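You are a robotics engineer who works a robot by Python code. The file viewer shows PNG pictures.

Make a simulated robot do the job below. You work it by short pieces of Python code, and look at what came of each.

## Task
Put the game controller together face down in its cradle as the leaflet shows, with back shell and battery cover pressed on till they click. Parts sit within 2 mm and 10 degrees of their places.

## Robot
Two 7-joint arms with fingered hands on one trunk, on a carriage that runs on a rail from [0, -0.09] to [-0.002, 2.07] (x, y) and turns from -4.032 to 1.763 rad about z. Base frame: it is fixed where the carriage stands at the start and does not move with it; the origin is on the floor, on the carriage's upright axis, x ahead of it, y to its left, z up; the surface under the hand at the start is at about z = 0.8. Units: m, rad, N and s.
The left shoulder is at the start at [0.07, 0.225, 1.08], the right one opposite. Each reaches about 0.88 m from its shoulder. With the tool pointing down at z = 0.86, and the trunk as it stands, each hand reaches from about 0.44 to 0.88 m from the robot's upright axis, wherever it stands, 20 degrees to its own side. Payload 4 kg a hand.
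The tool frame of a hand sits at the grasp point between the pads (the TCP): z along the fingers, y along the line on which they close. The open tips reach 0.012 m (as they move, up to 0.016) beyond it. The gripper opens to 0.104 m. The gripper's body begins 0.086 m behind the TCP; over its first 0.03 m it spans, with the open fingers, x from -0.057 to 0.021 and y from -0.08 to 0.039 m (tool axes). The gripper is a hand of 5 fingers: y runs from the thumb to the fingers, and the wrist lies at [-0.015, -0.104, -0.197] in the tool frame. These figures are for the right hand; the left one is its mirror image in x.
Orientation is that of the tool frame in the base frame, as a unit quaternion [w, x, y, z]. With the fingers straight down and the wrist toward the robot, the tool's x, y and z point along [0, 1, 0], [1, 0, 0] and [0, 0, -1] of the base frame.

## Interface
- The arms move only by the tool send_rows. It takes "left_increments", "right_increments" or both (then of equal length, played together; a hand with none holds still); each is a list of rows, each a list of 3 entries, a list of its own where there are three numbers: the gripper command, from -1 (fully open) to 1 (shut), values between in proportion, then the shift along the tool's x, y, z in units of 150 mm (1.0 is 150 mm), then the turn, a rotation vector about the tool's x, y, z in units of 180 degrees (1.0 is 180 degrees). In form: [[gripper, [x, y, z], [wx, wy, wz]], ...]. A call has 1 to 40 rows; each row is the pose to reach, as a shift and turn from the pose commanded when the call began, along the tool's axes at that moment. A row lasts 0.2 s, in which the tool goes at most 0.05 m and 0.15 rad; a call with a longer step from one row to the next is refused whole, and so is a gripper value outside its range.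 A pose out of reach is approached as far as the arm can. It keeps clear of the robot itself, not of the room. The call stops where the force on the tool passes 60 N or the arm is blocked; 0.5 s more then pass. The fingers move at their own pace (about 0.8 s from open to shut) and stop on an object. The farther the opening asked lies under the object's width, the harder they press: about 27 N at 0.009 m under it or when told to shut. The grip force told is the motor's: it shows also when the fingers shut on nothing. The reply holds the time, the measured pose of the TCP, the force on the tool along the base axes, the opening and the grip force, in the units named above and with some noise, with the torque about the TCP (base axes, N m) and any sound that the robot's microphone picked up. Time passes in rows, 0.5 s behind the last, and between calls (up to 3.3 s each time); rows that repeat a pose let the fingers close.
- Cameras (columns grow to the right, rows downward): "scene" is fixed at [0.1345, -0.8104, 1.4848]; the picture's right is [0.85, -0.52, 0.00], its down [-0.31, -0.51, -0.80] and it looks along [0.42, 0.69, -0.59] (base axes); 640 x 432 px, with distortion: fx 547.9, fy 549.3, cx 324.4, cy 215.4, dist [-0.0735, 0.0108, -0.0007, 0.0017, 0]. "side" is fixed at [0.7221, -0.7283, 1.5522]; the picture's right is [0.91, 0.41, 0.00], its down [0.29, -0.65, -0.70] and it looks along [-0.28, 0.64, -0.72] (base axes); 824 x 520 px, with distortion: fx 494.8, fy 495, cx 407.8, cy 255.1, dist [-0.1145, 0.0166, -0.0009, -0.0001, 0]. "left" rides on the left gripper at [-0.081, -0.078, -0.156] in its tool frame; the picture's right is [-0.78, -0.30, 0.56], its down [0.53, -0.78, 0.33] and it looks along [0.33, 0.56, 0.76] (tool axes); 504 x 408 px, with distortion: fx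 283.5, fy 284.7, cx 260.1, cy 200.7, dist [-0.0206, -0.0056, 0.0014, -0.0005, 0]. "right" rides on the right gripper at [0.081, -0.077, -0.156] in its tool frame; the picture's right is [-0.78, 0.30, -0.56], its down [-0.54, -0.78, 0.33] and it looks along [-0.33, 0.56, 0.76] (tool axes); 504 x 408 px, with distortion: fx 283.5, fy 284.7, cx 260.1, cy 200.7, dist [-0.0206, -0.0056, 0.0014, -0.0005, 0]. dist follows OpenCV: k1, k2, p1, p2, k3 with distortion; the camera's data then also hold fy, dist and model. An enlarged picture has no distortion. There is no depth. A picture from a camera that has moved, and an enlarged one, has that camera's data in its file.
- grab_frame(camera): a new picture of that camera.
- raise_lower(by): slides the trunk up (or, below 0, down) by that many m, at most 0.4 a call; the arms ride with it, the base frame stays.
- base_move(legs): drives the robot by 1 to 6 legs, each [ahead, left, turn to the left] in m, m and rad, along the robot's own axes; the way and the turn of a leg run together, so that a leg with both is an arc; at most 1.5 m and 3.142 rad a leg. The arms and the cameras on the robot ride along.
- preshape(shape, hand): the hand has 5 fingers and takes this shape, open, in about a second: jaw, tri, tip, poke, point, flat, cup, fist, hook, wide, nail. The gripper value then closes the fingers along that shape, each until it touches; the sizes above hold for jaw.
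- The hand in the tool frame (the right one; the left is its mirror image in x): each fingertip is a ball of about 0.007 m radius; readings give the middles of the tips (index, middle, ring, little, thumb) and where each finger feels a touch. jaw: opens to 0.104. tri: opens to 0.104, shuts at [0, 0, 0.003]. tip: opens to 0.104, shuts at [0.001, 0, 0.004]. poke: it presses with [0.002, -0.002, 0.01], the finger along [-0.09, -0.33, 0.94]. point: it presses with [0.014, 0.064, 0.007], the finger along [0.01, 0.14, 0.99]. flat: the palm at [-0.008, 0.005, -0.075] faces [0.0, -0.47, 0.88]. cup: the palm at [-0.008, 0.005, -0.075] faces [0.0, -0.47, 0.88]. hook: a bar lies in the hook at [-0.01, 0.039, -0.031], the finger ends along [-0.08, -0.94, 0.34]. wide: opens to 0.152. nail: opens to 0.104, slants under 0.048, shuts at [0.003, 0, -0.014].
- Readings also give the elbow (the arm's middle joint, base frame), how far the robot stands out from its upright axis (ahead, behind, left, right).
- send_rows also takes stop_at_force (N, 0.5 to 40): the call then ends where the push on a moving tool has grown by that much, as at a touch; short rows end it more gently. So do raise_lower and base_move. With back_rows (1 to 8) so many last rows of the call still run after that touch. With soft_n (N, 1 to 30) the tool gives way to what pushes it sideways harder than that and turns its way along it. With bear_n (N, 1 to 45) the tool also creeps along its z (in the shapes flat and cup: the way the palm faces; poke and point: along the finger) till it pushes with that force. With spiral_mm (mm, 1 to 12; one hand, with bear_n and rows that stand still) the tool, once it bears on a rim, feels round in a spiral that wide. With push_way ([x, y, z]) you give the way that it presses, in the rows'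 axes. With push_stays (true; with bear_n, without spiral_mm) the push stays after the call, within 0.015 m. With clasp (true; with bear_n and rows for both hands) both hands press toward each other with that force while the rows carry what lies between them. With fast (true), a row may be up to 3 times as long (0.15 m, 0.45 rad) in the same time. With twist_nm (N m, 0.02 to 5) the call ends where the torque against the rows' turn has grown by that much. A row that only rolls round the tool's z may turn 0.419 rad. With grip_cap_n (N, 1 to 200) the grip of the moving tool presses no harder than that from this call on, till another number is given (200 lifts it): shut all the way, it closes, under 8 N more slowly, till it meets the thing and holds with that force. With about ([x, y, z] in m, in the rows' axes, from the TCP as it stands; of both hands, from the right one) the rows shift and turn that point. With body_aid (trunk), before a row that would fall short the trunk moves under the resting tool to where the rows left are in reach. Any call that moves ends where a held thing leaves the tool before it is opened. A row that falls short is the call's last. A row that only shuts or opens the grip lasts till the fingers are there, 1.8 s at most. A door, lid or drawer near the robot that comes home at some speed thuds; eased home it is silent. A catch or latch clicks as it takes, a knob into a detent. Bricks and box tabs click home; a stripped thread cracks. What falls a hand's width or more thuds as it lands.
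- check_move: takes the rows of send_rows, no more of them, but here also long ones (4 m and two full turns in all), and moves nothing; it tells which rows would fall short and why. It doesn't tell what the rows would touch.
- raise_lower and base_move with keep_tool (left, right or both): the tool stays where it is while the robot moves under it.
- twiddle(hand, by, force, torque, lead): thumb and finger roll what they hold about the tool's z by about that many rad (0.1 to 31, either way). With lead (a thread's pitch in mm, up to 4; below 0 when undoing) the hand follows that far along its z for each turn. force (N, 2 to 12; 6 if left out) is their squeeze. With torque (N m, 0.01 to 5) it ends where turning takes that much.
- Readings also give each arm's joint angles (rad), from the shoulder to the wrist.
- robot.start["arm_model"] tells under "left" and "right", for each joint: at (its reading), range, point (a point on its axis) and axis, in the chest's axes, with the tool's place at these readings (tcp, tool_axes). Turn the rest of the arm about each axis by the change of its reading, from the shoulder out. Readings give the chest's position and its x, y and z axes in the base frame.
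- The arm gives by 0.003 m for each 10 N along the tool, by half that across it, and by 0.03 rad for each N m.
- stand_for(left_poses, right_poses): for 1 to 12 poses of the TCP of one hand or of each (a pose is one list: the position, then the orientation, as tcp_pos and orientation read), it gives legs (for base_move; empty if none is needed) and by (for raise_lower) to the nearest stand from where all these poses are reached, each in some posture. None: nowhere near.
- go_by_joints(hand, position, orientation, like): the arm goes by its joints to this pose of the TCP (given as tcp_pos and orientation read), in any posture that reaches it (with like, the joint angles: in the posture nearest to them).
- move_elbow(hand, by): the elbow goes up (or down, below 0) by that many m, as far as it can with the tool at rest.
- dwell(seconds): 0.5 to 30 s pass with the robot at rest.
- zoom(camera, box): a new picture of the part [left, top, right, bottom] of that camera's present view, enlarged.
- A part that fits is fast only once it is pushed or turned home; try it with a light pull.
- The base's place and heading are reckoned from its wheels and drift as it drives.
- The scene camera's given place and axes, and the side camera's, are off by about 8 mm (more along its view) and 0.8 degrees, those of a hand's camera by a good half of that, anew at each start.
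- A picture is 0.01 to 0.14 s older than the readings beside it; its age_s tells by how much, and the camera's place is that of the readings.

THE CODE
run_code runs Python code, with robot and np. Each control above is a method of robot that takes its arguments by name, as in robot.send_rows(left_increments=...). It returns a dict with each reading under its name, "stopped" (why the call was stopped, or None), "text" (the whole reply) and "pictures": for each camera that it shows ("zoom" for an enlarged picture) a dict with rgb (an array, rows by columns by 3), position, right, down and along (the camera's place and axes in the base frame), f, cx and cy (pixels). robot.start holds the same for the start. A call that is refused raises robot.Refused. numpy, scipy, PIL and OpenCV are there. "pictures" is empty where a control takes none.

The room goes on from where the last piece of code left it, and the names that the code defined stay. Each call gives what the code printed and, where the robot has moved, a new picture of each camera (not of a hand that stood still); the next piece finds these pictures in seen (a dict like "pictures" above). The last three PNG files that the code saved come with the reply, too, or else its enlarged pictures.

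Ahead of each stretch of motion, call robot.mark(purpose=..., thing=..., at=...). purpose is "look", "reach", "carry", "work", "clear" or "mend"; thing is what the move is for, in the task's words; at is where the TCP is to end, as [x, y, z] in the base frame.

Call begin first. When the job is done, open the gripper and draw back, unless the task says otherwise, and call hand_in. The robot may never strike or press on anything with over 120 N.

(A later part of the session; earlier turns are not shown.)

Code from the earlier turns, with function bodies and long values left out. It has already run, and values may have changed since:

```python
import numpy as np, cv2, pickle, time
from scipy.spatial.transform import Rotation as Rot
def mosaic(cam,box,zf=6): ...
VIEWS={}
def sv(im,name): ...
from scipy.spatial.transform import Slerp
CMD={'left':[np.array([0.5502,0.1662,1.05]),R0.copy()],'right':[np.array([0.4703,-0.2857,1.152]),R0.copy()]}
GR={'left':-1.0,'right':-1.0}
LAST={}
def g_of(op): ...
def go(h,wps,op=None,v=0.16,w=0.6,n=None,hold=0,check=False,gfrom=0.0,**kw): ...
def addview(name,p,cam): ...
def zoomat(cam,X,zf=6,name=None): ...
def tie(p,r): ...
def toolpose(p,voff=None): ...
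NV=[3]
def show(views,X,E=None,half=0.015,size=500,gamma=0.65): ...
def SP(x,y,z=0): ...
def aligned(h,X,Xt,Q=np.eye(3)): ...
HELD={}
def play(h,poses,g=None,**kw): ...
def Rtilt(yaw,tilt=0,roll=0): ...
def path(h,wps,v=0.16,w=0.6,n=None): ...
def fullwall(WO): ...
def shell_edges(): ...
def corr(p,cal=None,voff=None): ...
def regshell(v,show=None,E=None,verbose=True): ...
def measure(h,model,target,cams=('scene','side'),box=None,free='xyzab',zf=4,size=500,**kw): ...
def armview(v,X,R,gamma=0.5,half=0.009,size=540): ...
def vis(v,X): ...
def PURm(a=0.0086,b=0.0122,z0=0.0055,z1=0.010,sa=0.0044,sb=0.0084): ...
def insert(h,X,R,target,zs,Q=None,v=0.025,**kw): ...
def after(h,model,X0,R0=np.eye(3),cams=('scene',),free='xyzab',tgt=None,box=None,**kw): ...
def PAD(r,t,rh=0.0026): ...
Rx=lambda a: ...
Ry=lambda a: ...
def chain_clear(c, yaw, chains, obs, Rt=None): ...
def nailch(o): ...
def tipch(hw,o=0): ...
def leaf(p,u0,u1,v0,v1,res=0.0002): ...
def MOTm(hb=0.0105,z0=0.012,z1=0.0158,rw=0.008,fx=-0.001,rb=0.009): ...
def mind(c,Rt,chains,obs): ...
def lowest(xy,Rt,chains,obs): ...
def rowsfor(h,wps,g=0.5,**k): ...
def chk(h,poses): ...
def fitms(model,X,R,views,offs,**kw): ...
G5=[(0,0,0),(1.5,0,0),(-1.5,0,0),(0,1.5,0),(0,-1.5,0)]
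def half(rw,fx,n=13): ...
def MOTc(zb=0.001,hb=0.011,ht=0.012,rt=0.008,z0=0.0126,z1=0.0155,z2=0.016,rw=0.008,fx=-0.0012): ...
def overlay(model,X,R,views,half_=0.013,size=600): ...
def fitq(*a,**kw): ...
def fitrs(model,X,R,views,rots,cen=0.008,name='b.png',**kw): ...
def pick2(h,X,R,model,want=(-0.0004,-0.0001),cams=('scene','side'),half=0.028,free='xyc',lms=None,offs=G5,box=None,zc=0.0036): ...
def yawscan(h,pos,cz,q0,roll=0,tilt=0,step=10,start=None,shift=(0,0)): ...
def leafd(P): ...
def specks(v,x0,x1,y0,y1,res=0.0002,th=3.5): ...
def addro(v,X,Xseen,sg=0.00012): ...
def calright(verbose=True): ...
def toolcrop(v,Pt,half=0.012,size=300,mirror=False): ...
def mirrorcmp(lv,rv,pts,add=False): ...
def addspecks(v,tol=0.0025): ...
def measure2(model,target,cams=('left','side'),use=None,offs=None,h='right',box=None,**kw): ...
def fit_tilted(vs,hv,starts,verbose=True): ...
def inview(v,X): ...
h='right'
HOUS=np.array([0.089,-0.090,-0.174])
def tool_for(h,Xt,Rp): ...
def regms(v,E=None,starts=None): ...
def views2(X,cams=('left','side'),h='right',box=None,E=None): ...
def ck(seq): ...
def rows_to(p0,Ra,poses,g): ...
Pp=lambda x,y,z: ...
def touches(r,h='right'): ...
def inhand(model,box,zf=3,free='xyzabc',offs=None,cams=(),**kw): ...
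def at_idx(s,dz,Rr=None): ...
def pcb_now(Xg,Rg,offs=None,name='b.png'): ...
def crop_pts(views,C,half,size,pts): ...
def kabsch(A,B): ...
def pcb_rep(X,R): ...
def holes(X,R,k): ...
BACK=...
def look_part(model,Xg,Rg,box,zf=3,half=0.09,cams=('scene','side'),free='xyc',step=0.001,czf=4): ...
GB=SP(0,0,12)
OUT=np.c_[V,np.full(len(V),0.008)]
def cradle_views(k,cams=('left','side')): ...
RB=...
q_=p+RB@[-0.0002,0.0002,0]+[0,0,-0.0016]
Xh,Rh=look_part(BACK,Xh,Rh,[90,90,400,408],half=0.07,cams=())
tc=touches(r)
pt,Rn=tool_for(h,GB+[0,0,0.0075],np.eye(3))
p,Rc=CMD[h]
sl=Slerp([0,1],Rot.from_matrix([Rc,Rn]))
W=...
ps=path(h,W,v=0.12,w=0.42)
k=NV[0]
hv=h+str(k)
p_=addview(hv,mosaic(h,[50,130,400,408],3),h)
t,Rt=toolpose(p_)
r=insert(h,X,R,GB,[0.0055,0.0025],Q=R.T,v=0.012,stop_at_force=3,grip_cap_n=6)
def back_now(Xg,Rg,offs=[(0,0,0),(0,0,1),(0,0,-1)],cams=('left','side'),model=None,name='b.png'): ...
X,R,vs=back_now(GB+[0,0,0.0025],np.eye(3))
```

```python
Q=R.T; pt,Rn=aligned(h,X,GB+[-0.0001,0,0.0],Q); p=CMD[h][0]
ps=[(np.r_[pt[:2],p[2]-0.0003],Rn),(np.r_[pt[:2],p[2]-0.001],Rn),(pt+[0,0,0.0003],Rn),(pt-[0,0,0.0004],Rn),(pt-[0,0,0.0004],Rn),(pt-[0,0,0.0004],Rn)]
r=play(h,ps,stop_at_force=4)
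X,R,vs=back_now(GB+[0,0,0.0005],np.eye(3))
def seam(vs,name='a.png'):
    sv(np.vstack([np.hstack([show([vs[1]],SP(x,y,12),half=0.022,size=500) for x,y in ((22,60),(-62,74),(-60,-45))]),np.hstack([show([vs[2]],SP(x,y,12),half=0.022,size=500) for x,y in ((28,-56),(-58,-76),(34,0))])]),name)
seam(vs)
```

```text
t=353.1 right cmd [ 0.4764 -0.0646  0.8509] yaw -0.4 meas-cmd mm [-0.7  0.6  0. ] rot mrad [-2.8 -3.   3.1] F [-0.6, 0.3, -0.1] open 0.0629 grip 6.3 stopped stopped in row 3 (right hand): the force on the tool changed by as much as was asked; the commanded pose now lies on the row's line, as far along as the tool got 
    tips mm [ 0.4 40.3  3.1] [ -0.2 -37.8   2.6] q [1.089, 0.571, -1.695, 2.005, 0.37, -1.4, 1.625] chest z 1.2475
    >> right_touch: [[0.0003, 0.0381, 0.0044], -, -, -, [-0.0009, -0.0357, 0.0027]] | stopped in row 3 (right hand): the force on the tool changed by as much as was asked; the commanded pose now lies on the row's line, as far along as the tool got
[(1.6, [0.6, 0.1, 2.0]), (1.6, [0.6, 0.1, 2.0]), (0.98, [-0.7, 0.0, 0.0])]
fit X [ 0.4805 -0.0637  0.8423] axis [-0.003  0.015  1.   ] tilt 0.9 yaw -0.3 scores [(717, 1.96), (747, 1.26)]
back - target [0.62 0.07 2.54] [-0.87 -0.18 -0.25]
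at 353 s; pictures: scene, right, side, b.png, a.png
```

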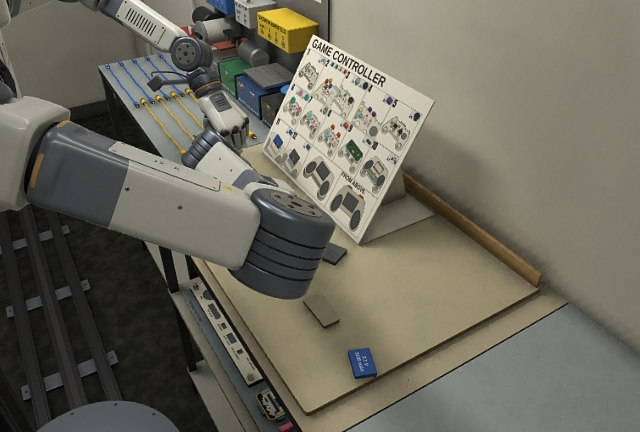

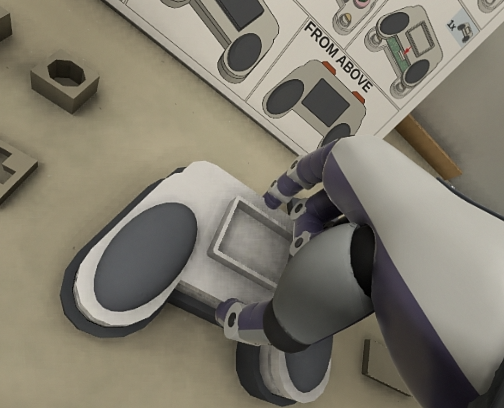

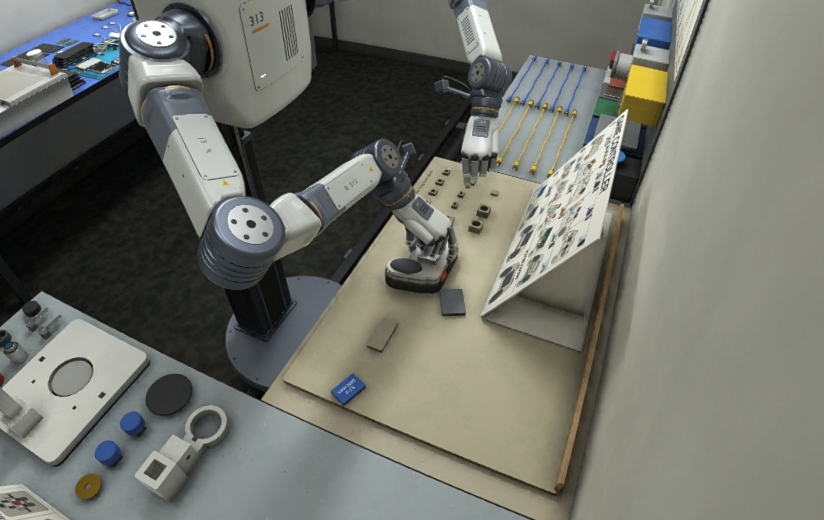

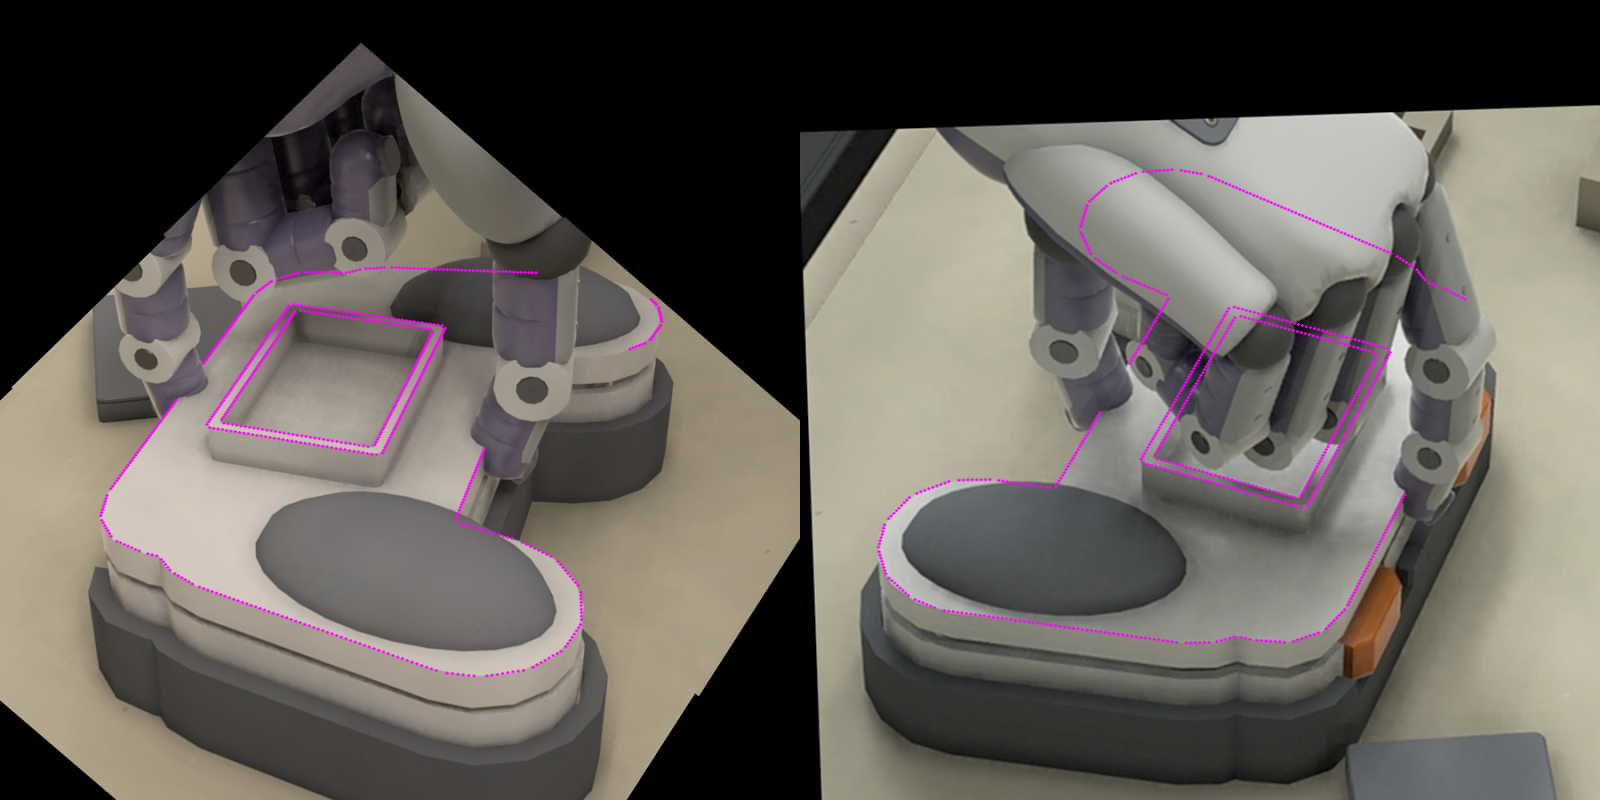

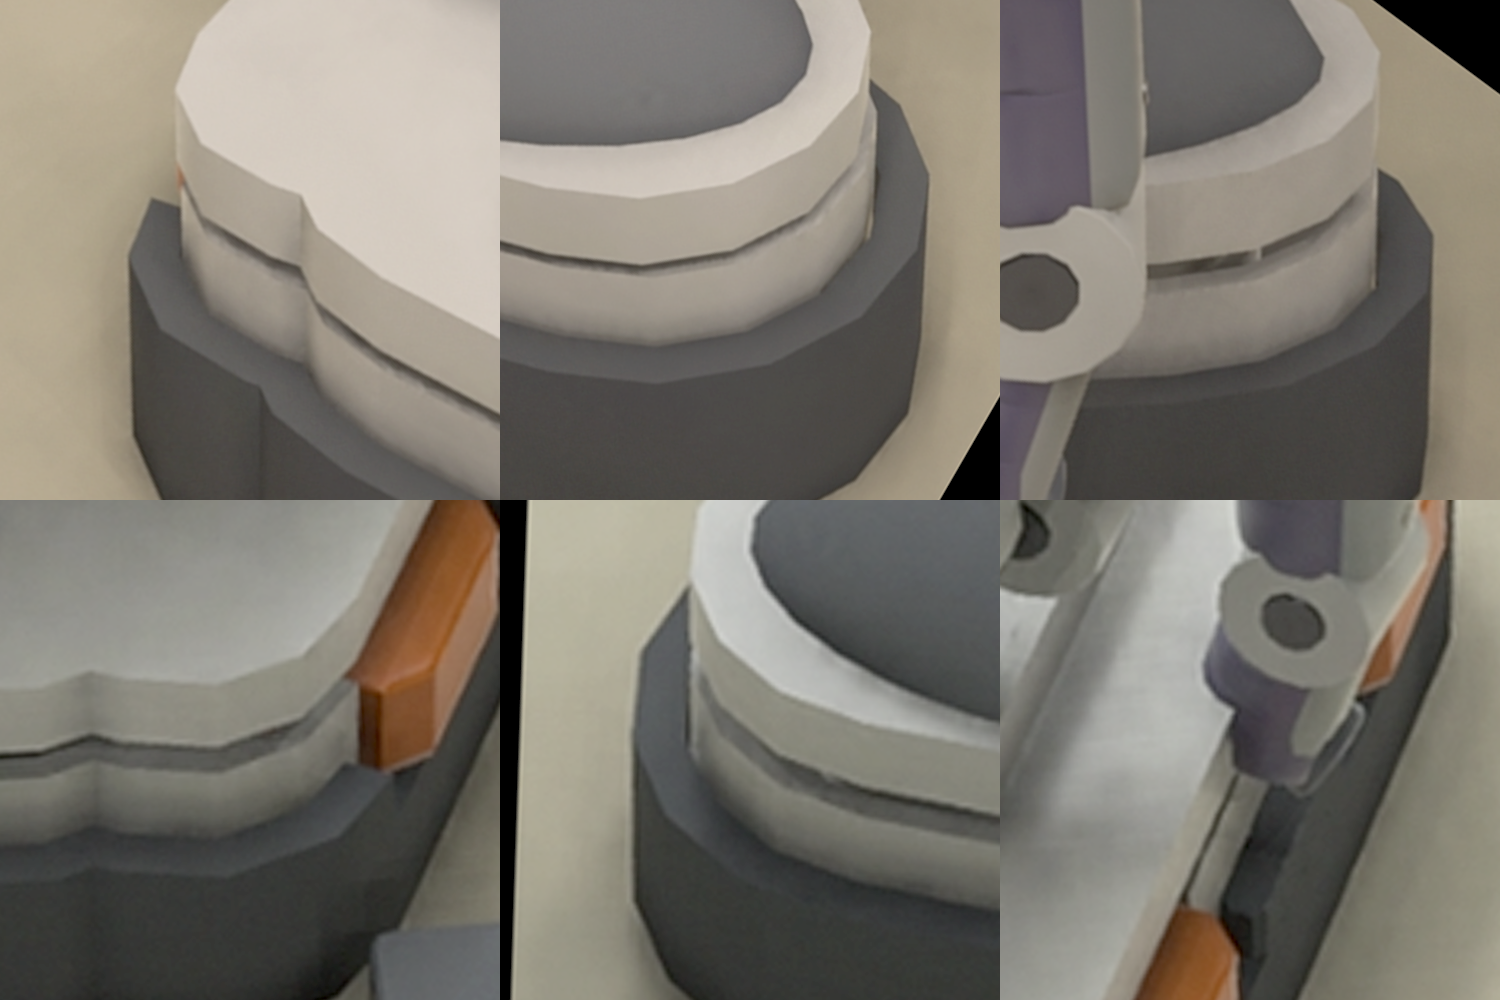

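```python
robot.mark(purpose='clear',thing='back shell',at=[float(v) for v in CMD[h][0]])
r=play(h,[tuple(CMD[h])]*2,[g_of(0.074),g_of(0.086)])
X,R,vs=back_now(GB+[0.0005,0,0.001],np.eye(3))
seam(vs)
```

```text
t=354.7 right cmd [ 0.4764 -0.0646  0.8509] yaw -0.4 meas-cmd mm [-0.5  0.4  0.2] rot mrad [-2.8 -3.   1.7] F [0.2, 0.1, -0.4] open 0.0849 grip 0.1 stopped None 
    tips mm [ 0.3 50.1  3.5] [ -0.4 -50.7   3.3] q [1.089, 0.571, -1.695, 2.005, 0.37, -1.4, 1.625] chest z 1.2475
    >> left_mean force: [0.03, 0.02, 0.01] | right_mean force: [0.03, 0.06, -0.17]
[(1.61, [-0.5, 0.3, -0.1]), (1.61, [-0.5, 0.3, -0.1]), (1.61, [-0.5, 0.3, -0.1])]
fit X [ 0.4799 -0.0635  0.8406] axis [0.001 0.002 1.   ] tilt 0.1 yaw -0.0 scores [(774, 1.9), (830, 1.33)]
back - target [0.01 0.32 0.89] [-0.1   0.06 -0.04]
at 355 s; pictures: scene, right, side, b.png, a.png
```

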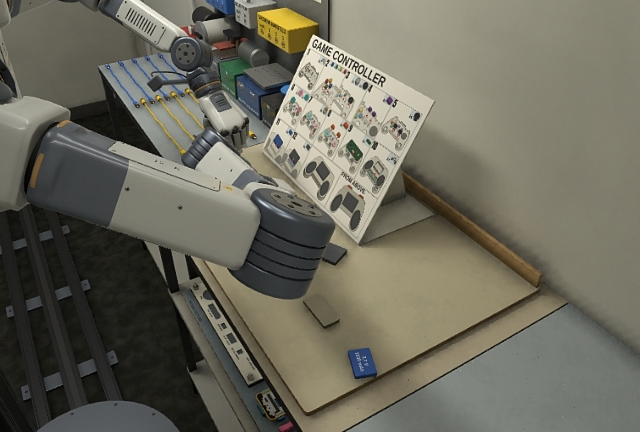

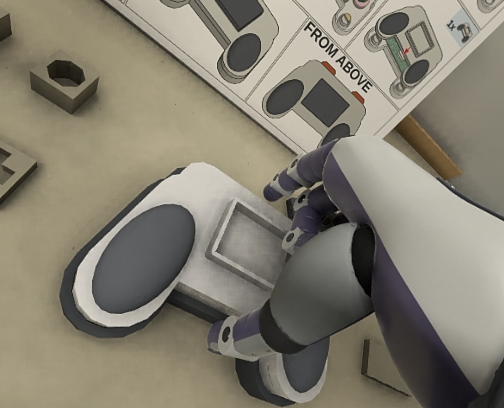

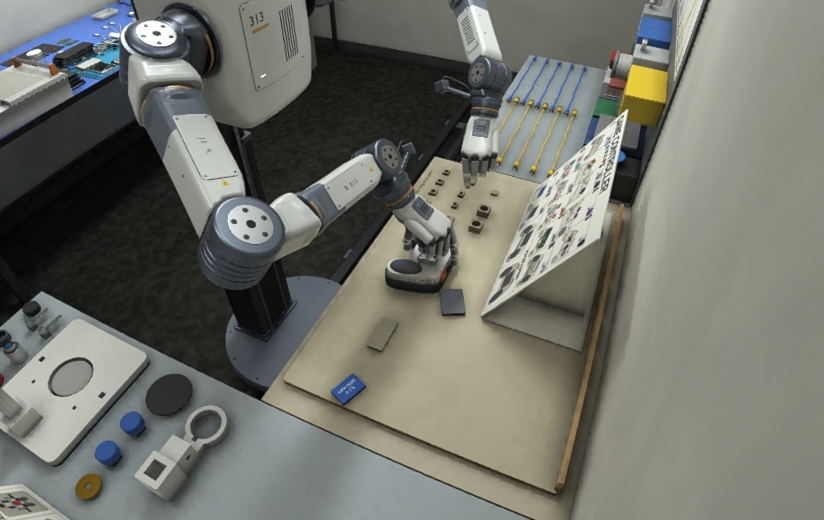

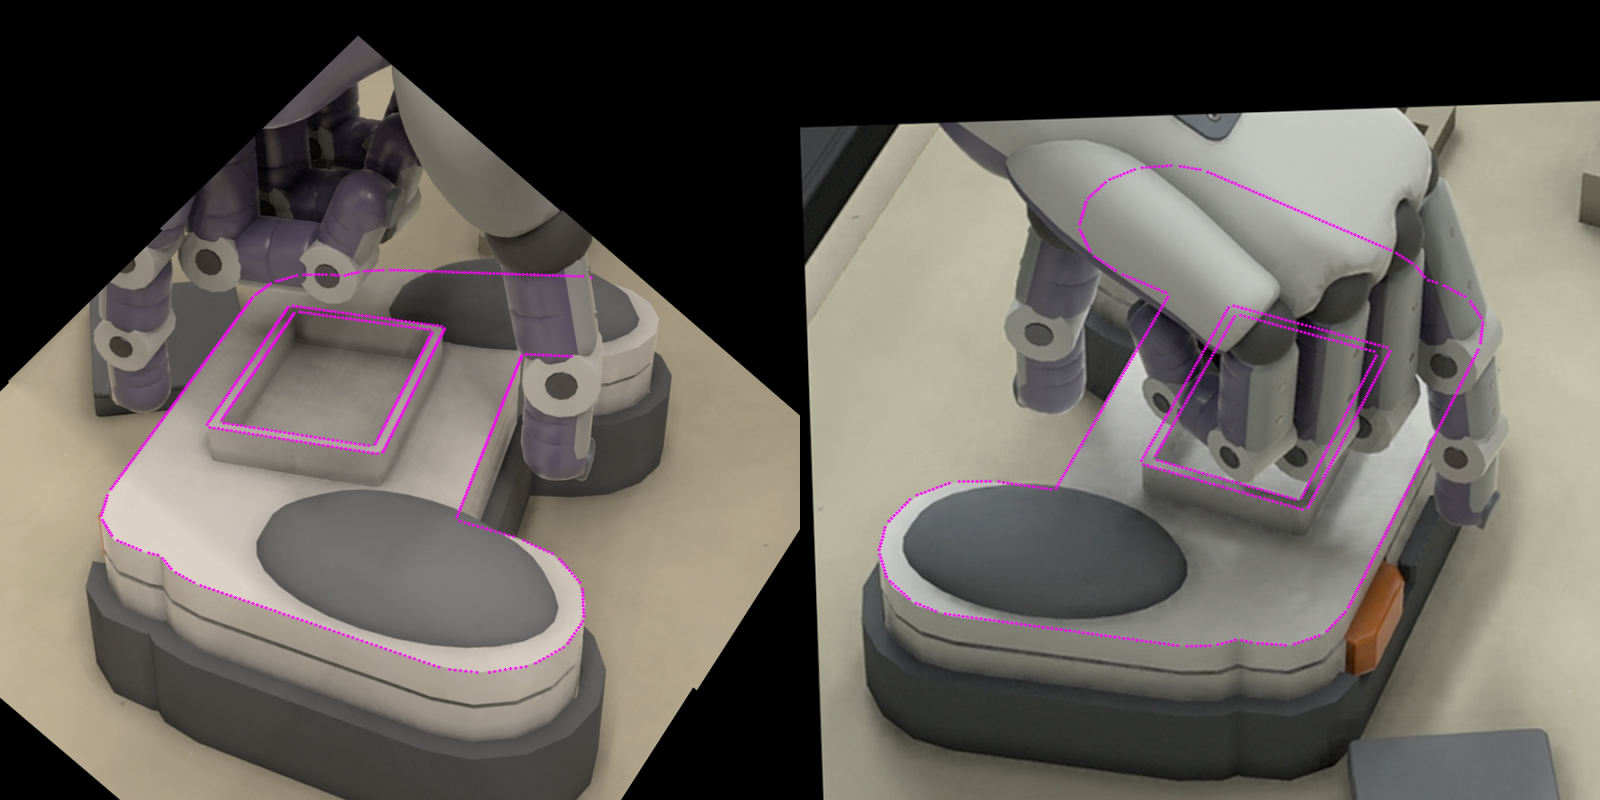

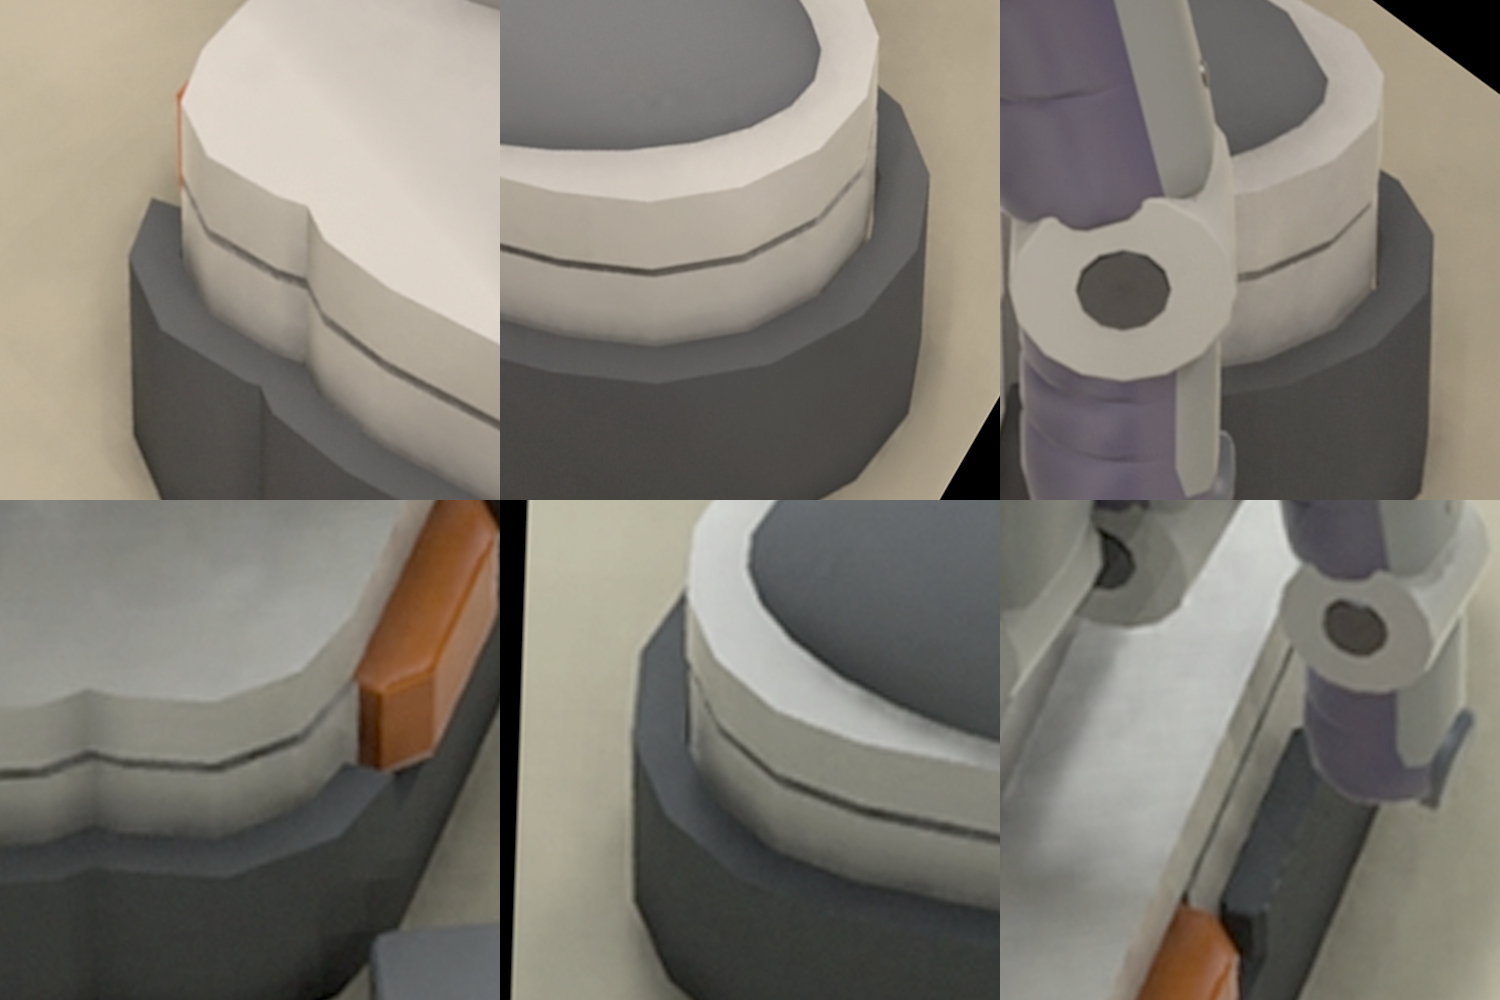

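```python
XBk=X.copy()
p,Rc=CMD[h]; RP=Rtilt(0,-0.6,0)
top=XBk[2]+0.0084
tgt=np.array([XBk[0]-0.0020,XBk[1],top+0.0122+0.002])
robot.mark(purpose='work',thing='back shell, pressed on till it clicks',at=[float(v) for v in tgt-[0,0,0.003]])
ps=[(p+[0,0,0.006],Rc),(p+[0.0005,0,0.014],RP),(tgt+[0,0,0.003],RP),(tgt+[0,0,0.0025],RP),(tgt+[0,0,0.002],RP),(tgt+[0,0,0.001],RP),(tgt,RP),(tgt,RP)]
gs=[g_of(o) for o in (0.086,0.086,0.076,0.062,0.052,0.047,0.046,0.046)]
r=play(h,ps,gs)
k=NV[0]; NV[0]+=1; hv=h+str(k); p_=addview(hv,mosaic(h,[50,130,400,408],3),h); tie(p_,r); vs=[hv]+cradle_views(k)
Xh,Rh=fitms(BACK,XBk,np.eye(3),[hv],G5,hv=hv,free='xyc',name=None,step=0.001); t,Rt=toolpose(p_); T=t+p_['tips'][[0,4]]@Rt.T
print('tips in back frame',((T-Xh)@Rh*1e3).round(1))
sv(show(vs,SP(-2,0,25),half=0.055,size=600,gamma=0.8),'a.png')
```

```text
t=357.5 right cmd [ 0.4779 -0.0635  0.8632] yaw 0.0 meas-cmd mm [ 0.9  0.6 -1.1] rot mrad [-1.4  6.2 -4.2] F [0.3, 0.7, 0.0] open 0.0463 grip 0.2 stopped None 
    tips mm [ 0.  30.4  4.1] [  0.6 -30.5   2.6] q [1.107, 0.569, -1.674, 2.018, 0.403, -1.426, 1.606] chest z 1.2475
[(2.57, [-0.3, 0.6, 0.0]), (2.56, [-0.3, 0.6, 0.0]), (2.55, [-0.3, 0.6, 0.0]), (2.54, [-0.3, 0.6, 0.0]), (1.77, [-0.4, -1.7, 0.0])]
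fit X [ 0.4796 -0.0629  0.8406] axis [0. 0. 1.] tilt 0.0 yaw 0.0 scores [(660, 2.57)]
tips in back frame [[ 29.6  -0.2  17.8]
 [-31.3   0.6  18.9]]
at 358 s; pictures: scene, right, side, a.png
```

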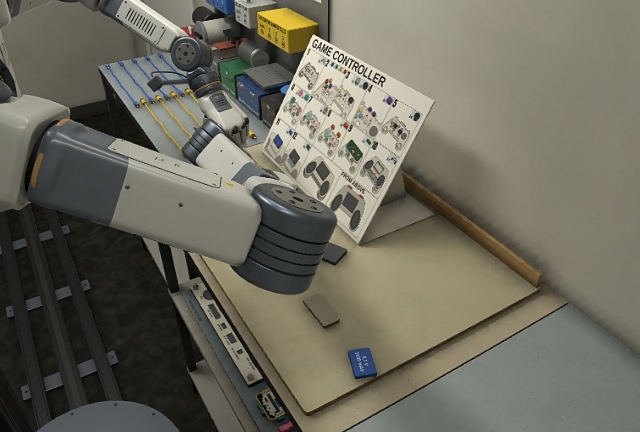

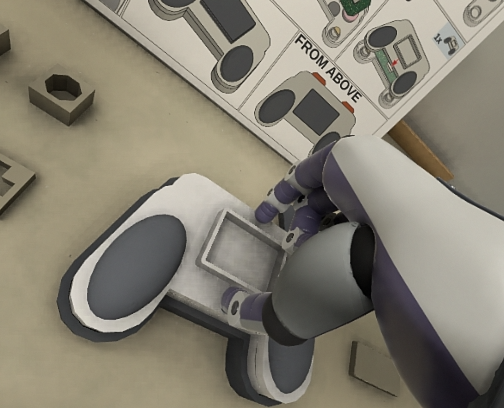

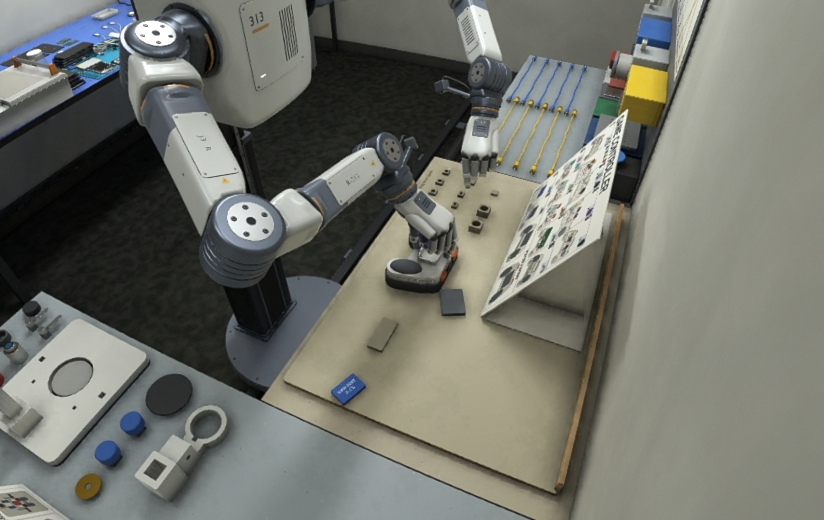

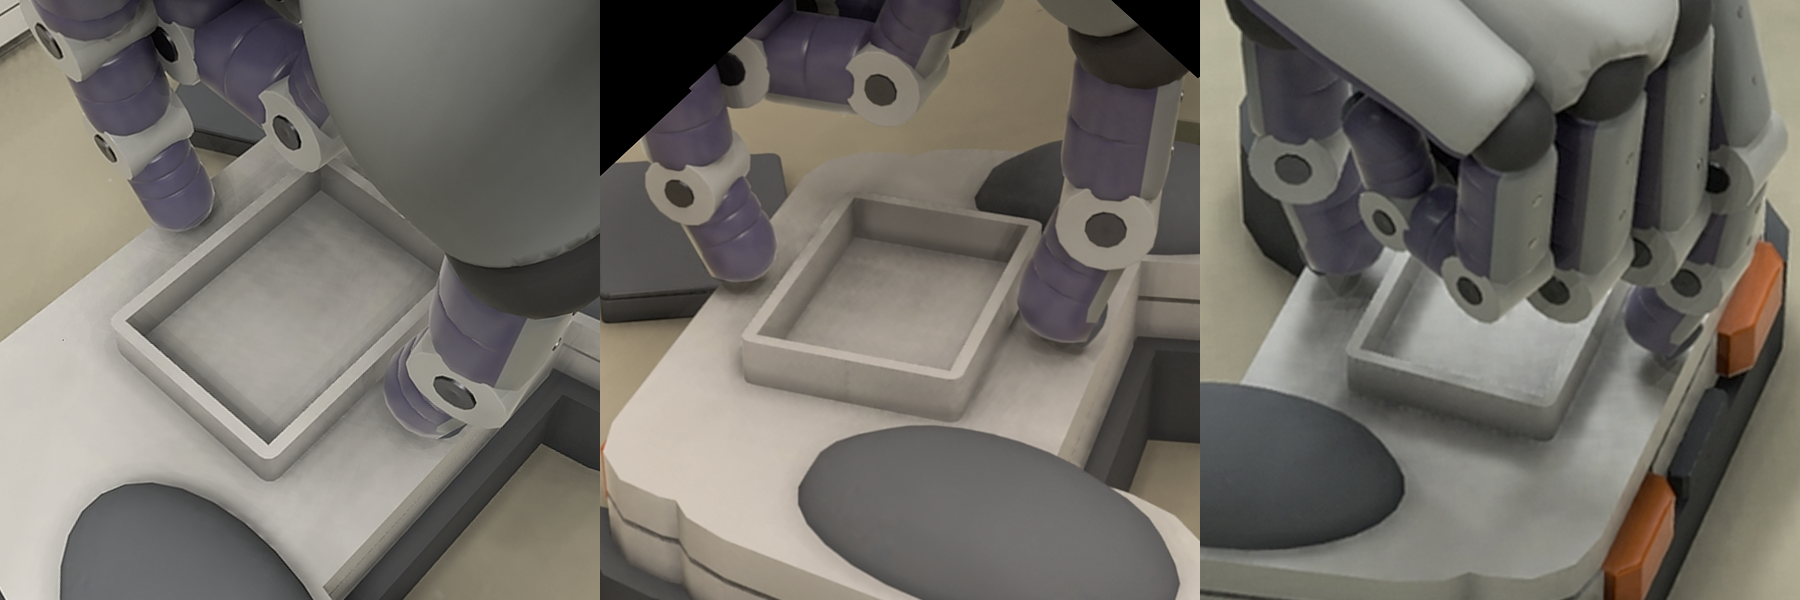

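```python
import inspect
robot.mark(purpose='work',thing='back shell',at=[0.4767,-0.0635,0.858])
p,R=CMD[h]
poses=[(p+np.array([-0.0012,0,-0.0003]),R)]+[(p+np.array([-0.0012,0,-0.002*i]),R) for i in range(1,8)]
r=play(h,poses,[g_of(0.0425)]*len(poses),stop_at_force=24)
print(r['text'])
```

```text
t=359.7 right cmd [ 0.4767 -0.0635  0.8492] yaw 0.0 meas-cmd mm [ 0.6  2.9 11.6] rot mrad [ 5.7  7.6 -5.6] F [-0.7, -2.7, 22.9] open 0.0424 grip 0.0 stopped None 
    tips mm [-0.3 27.3  4. ] [ -1.2 -29.1   3.6] q [1.094, 0.567, -1.669, 2.007, 0.398, -1.414, 1.602] chest z 1.249
    >> right_touch: [[0.0023, 0.0298, 0.0127], -, -, -, [0.0032, -0.0328, 0.0119]] | heard: snap
time_s: 359.7
left_tcp_pos: [0.4745, 0.1582, 0.8874]
left_orientation: [0.002, 0.995, 0.102, -0.001]
left_ft_force: [0.4, 0.6, -1.0]
left_ft_torque: [0.0, -0.03, 0.02]
left_opening: 0.0252
left_gripper_force: 0.1
left_shape: tip
left_fingertips: [[0.0005, 0.0202, 0.004], [0.0084, -0.0036, -0.0479], [0.0246, -0.0072, -0.0556], [0.0358, -0.0087, -0.0627], [0.0002, -0.02, 0.0028]]
left_joint angles: [1.539, 0.918, -2.04, 1.827, 1.908, -0.548, -0.764]
left_elbow: [0.2907, 0.4819, 1.2314]
right_tcp_pos: [0.4773, -0.0606, 0.8608]
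right_orientation: [-0.001, 0.709, 0.705, 0.003]
right_ft_force: [-0.7, -2.7, 22.9]
right_ft_torque: [0.02, 0.5, -0.01]
right_opening: 0.0424
right_gripper_force: 0.0
right_shape: tip
right_fingertips: [[-0.0003, 0.0273, 0.004], [-0.0088, -0.0043, -0.0467], [-0.0253, -0.0072, -0.0541], [-0.0361, -0.009, -0.0616], [-0.0012, -0.0291, 0.0036]]
right_touch: [[0.0023, 0.0298, 0.0127], -, -, -, [0.0032, -0.0328, 0.0119]]
right_joint angles: [1.094, 0.567, -1.669, 2.007, 0.398, -1.414, 1.602]
right_elbow: [0.333, -0.3906, 1.1108]
right joints allow a turn about the tool's z of: [1.571, -1.222]
trunk travel left (down, up): [-0.743, 0.197]
robot x, y, heading: [-0.0008, 0.0034, -0.001]
stands out: [0.541, 0.228, 2.29, 0.455]
chest position: [-0.0027, -0.0002, 1.249]
chest axes: [[1.0, -0.0001, 0.0021], [0.0001, 1.0, 0.0001], [-0.0021, -0.0001, 1.0]]
heard: snap
at 360 s; pictures: scene, right, side
```

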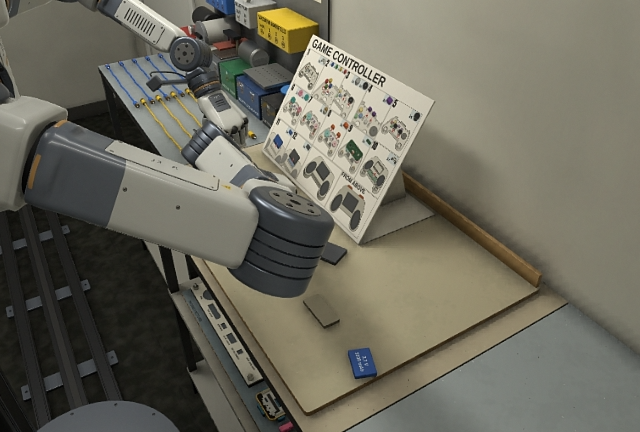

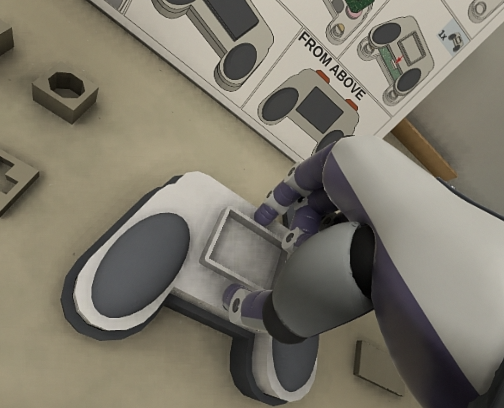

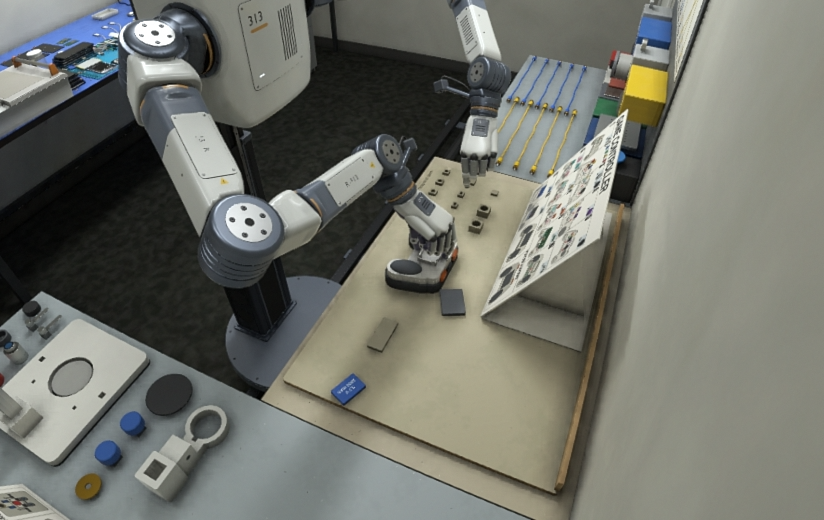

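```python
XB2,RB2,vs=back_now(GB+[0,0,0.0003],np.eye(3))
seam(vs)
```

```text
[(1.42, [-0.3, 0.4, -1.1]), (1.33, [0.3, -0.0, 0.3]), (1.33, [0.3, 0.0, 0.5])]
fit X [ 0.4796 -0.0633  0.8389] axis [-0.002  0.006  1.   ] tilt 0.4 yaw 0.4 scores [(739, 1.16), (690, 1.7)]
back - target [-0.3   0.44 -0.81] [-0.34 -0.09  0.36]
at 360 s; pictures: b.png, a.png
```

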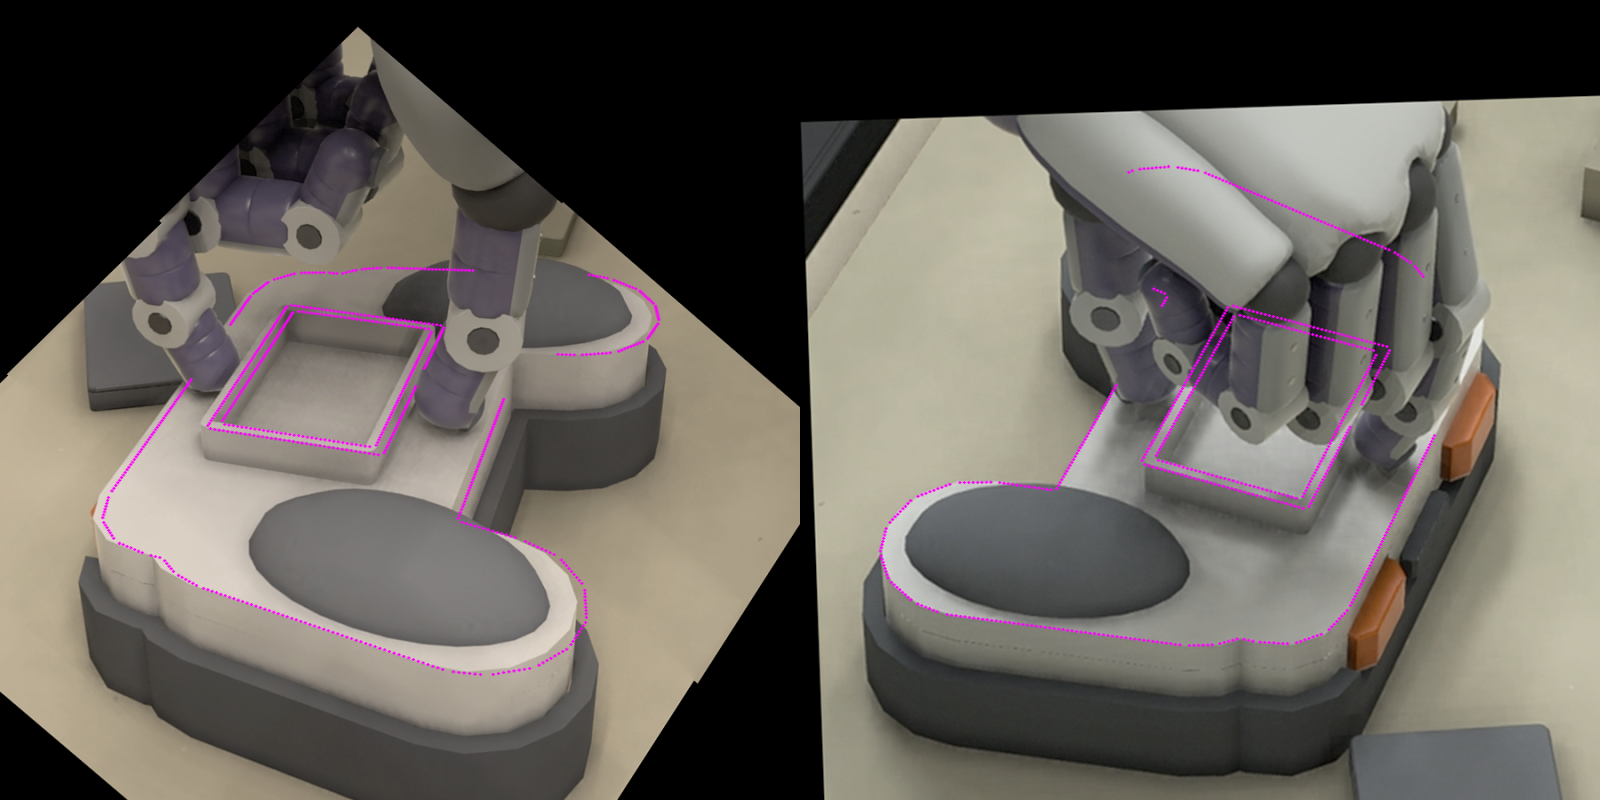

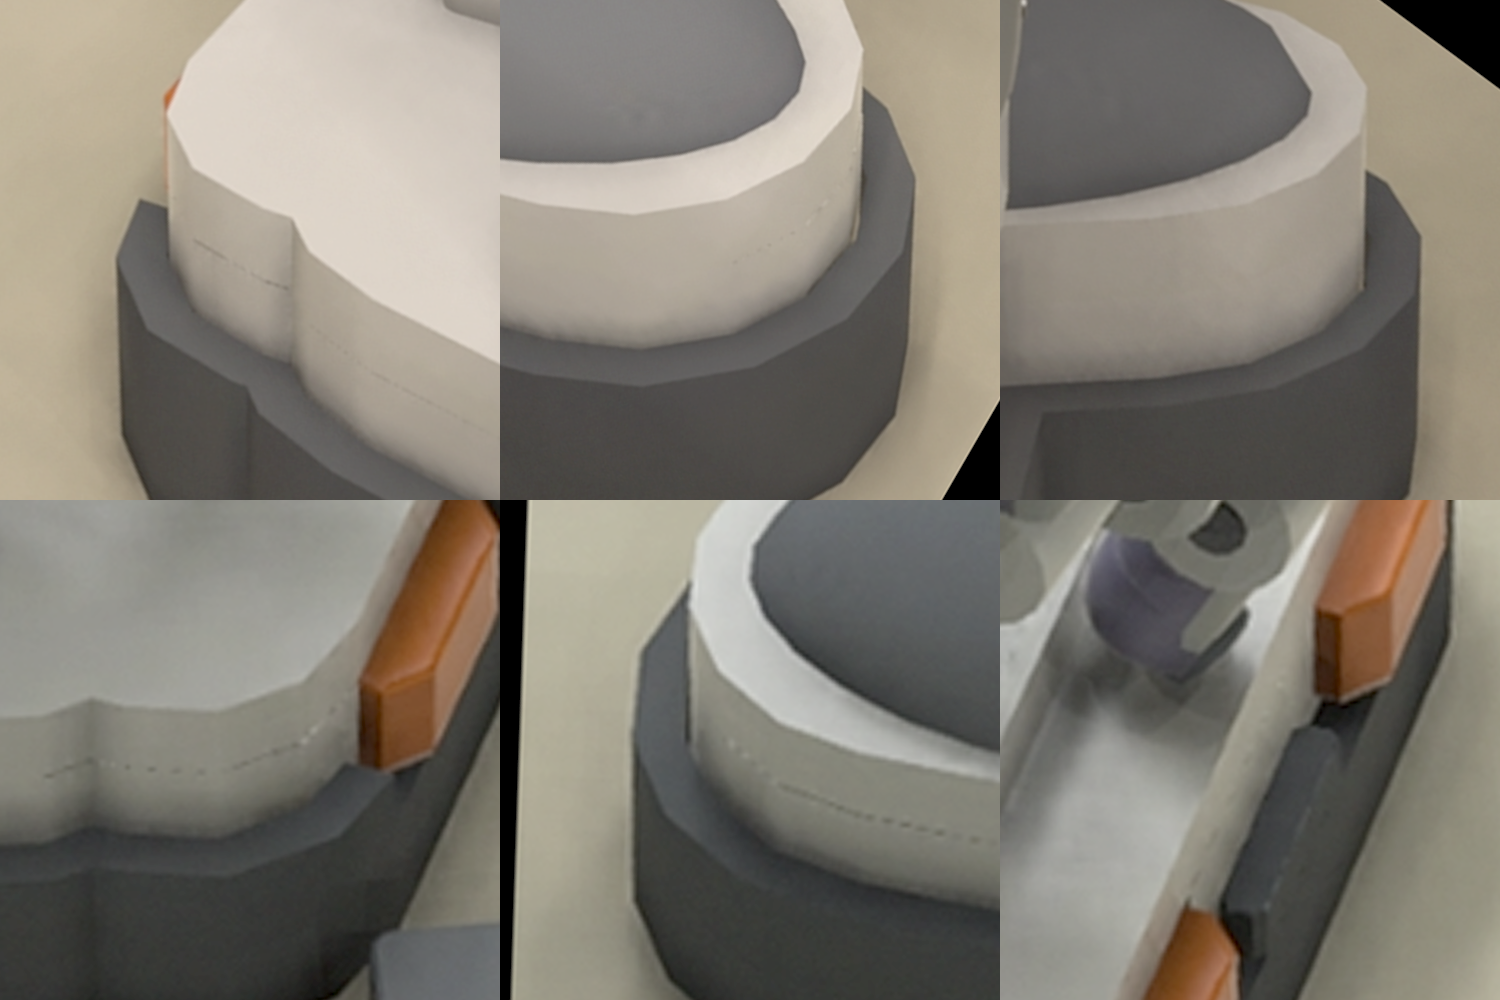

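```python
XBa=np.array([0.46,-0.385,0.813]); XCo=np.array([0.553,-0.14,0.813])
for c in ('scene','side'):
    zoomat(c,XBa,6,c+'Bat2'); zoomat(c,XCo,6,c+'Cov2')
sv(np.vstack([show(['sceneBat2','sideBat2'],XBa,half=0.05,size=700),show(['sceneCov2','sideCov2'],XCo,half=0.05,size=700)]),'a.png')
z=robot.zoom(camera='scene',box=[262,125,382,245])['pictures']['zoom']
from PIL import Image
sv(cv2.resize(z['rgb'],None,fx=2.5,fy=2.5,interpolation=cv2.INTER_CUBIC),'b.png')
print([k for k in VIEWS if 'eaf' in k])
```

```text
['leafS']
at 360 s; pictures: a.png, b.png
```

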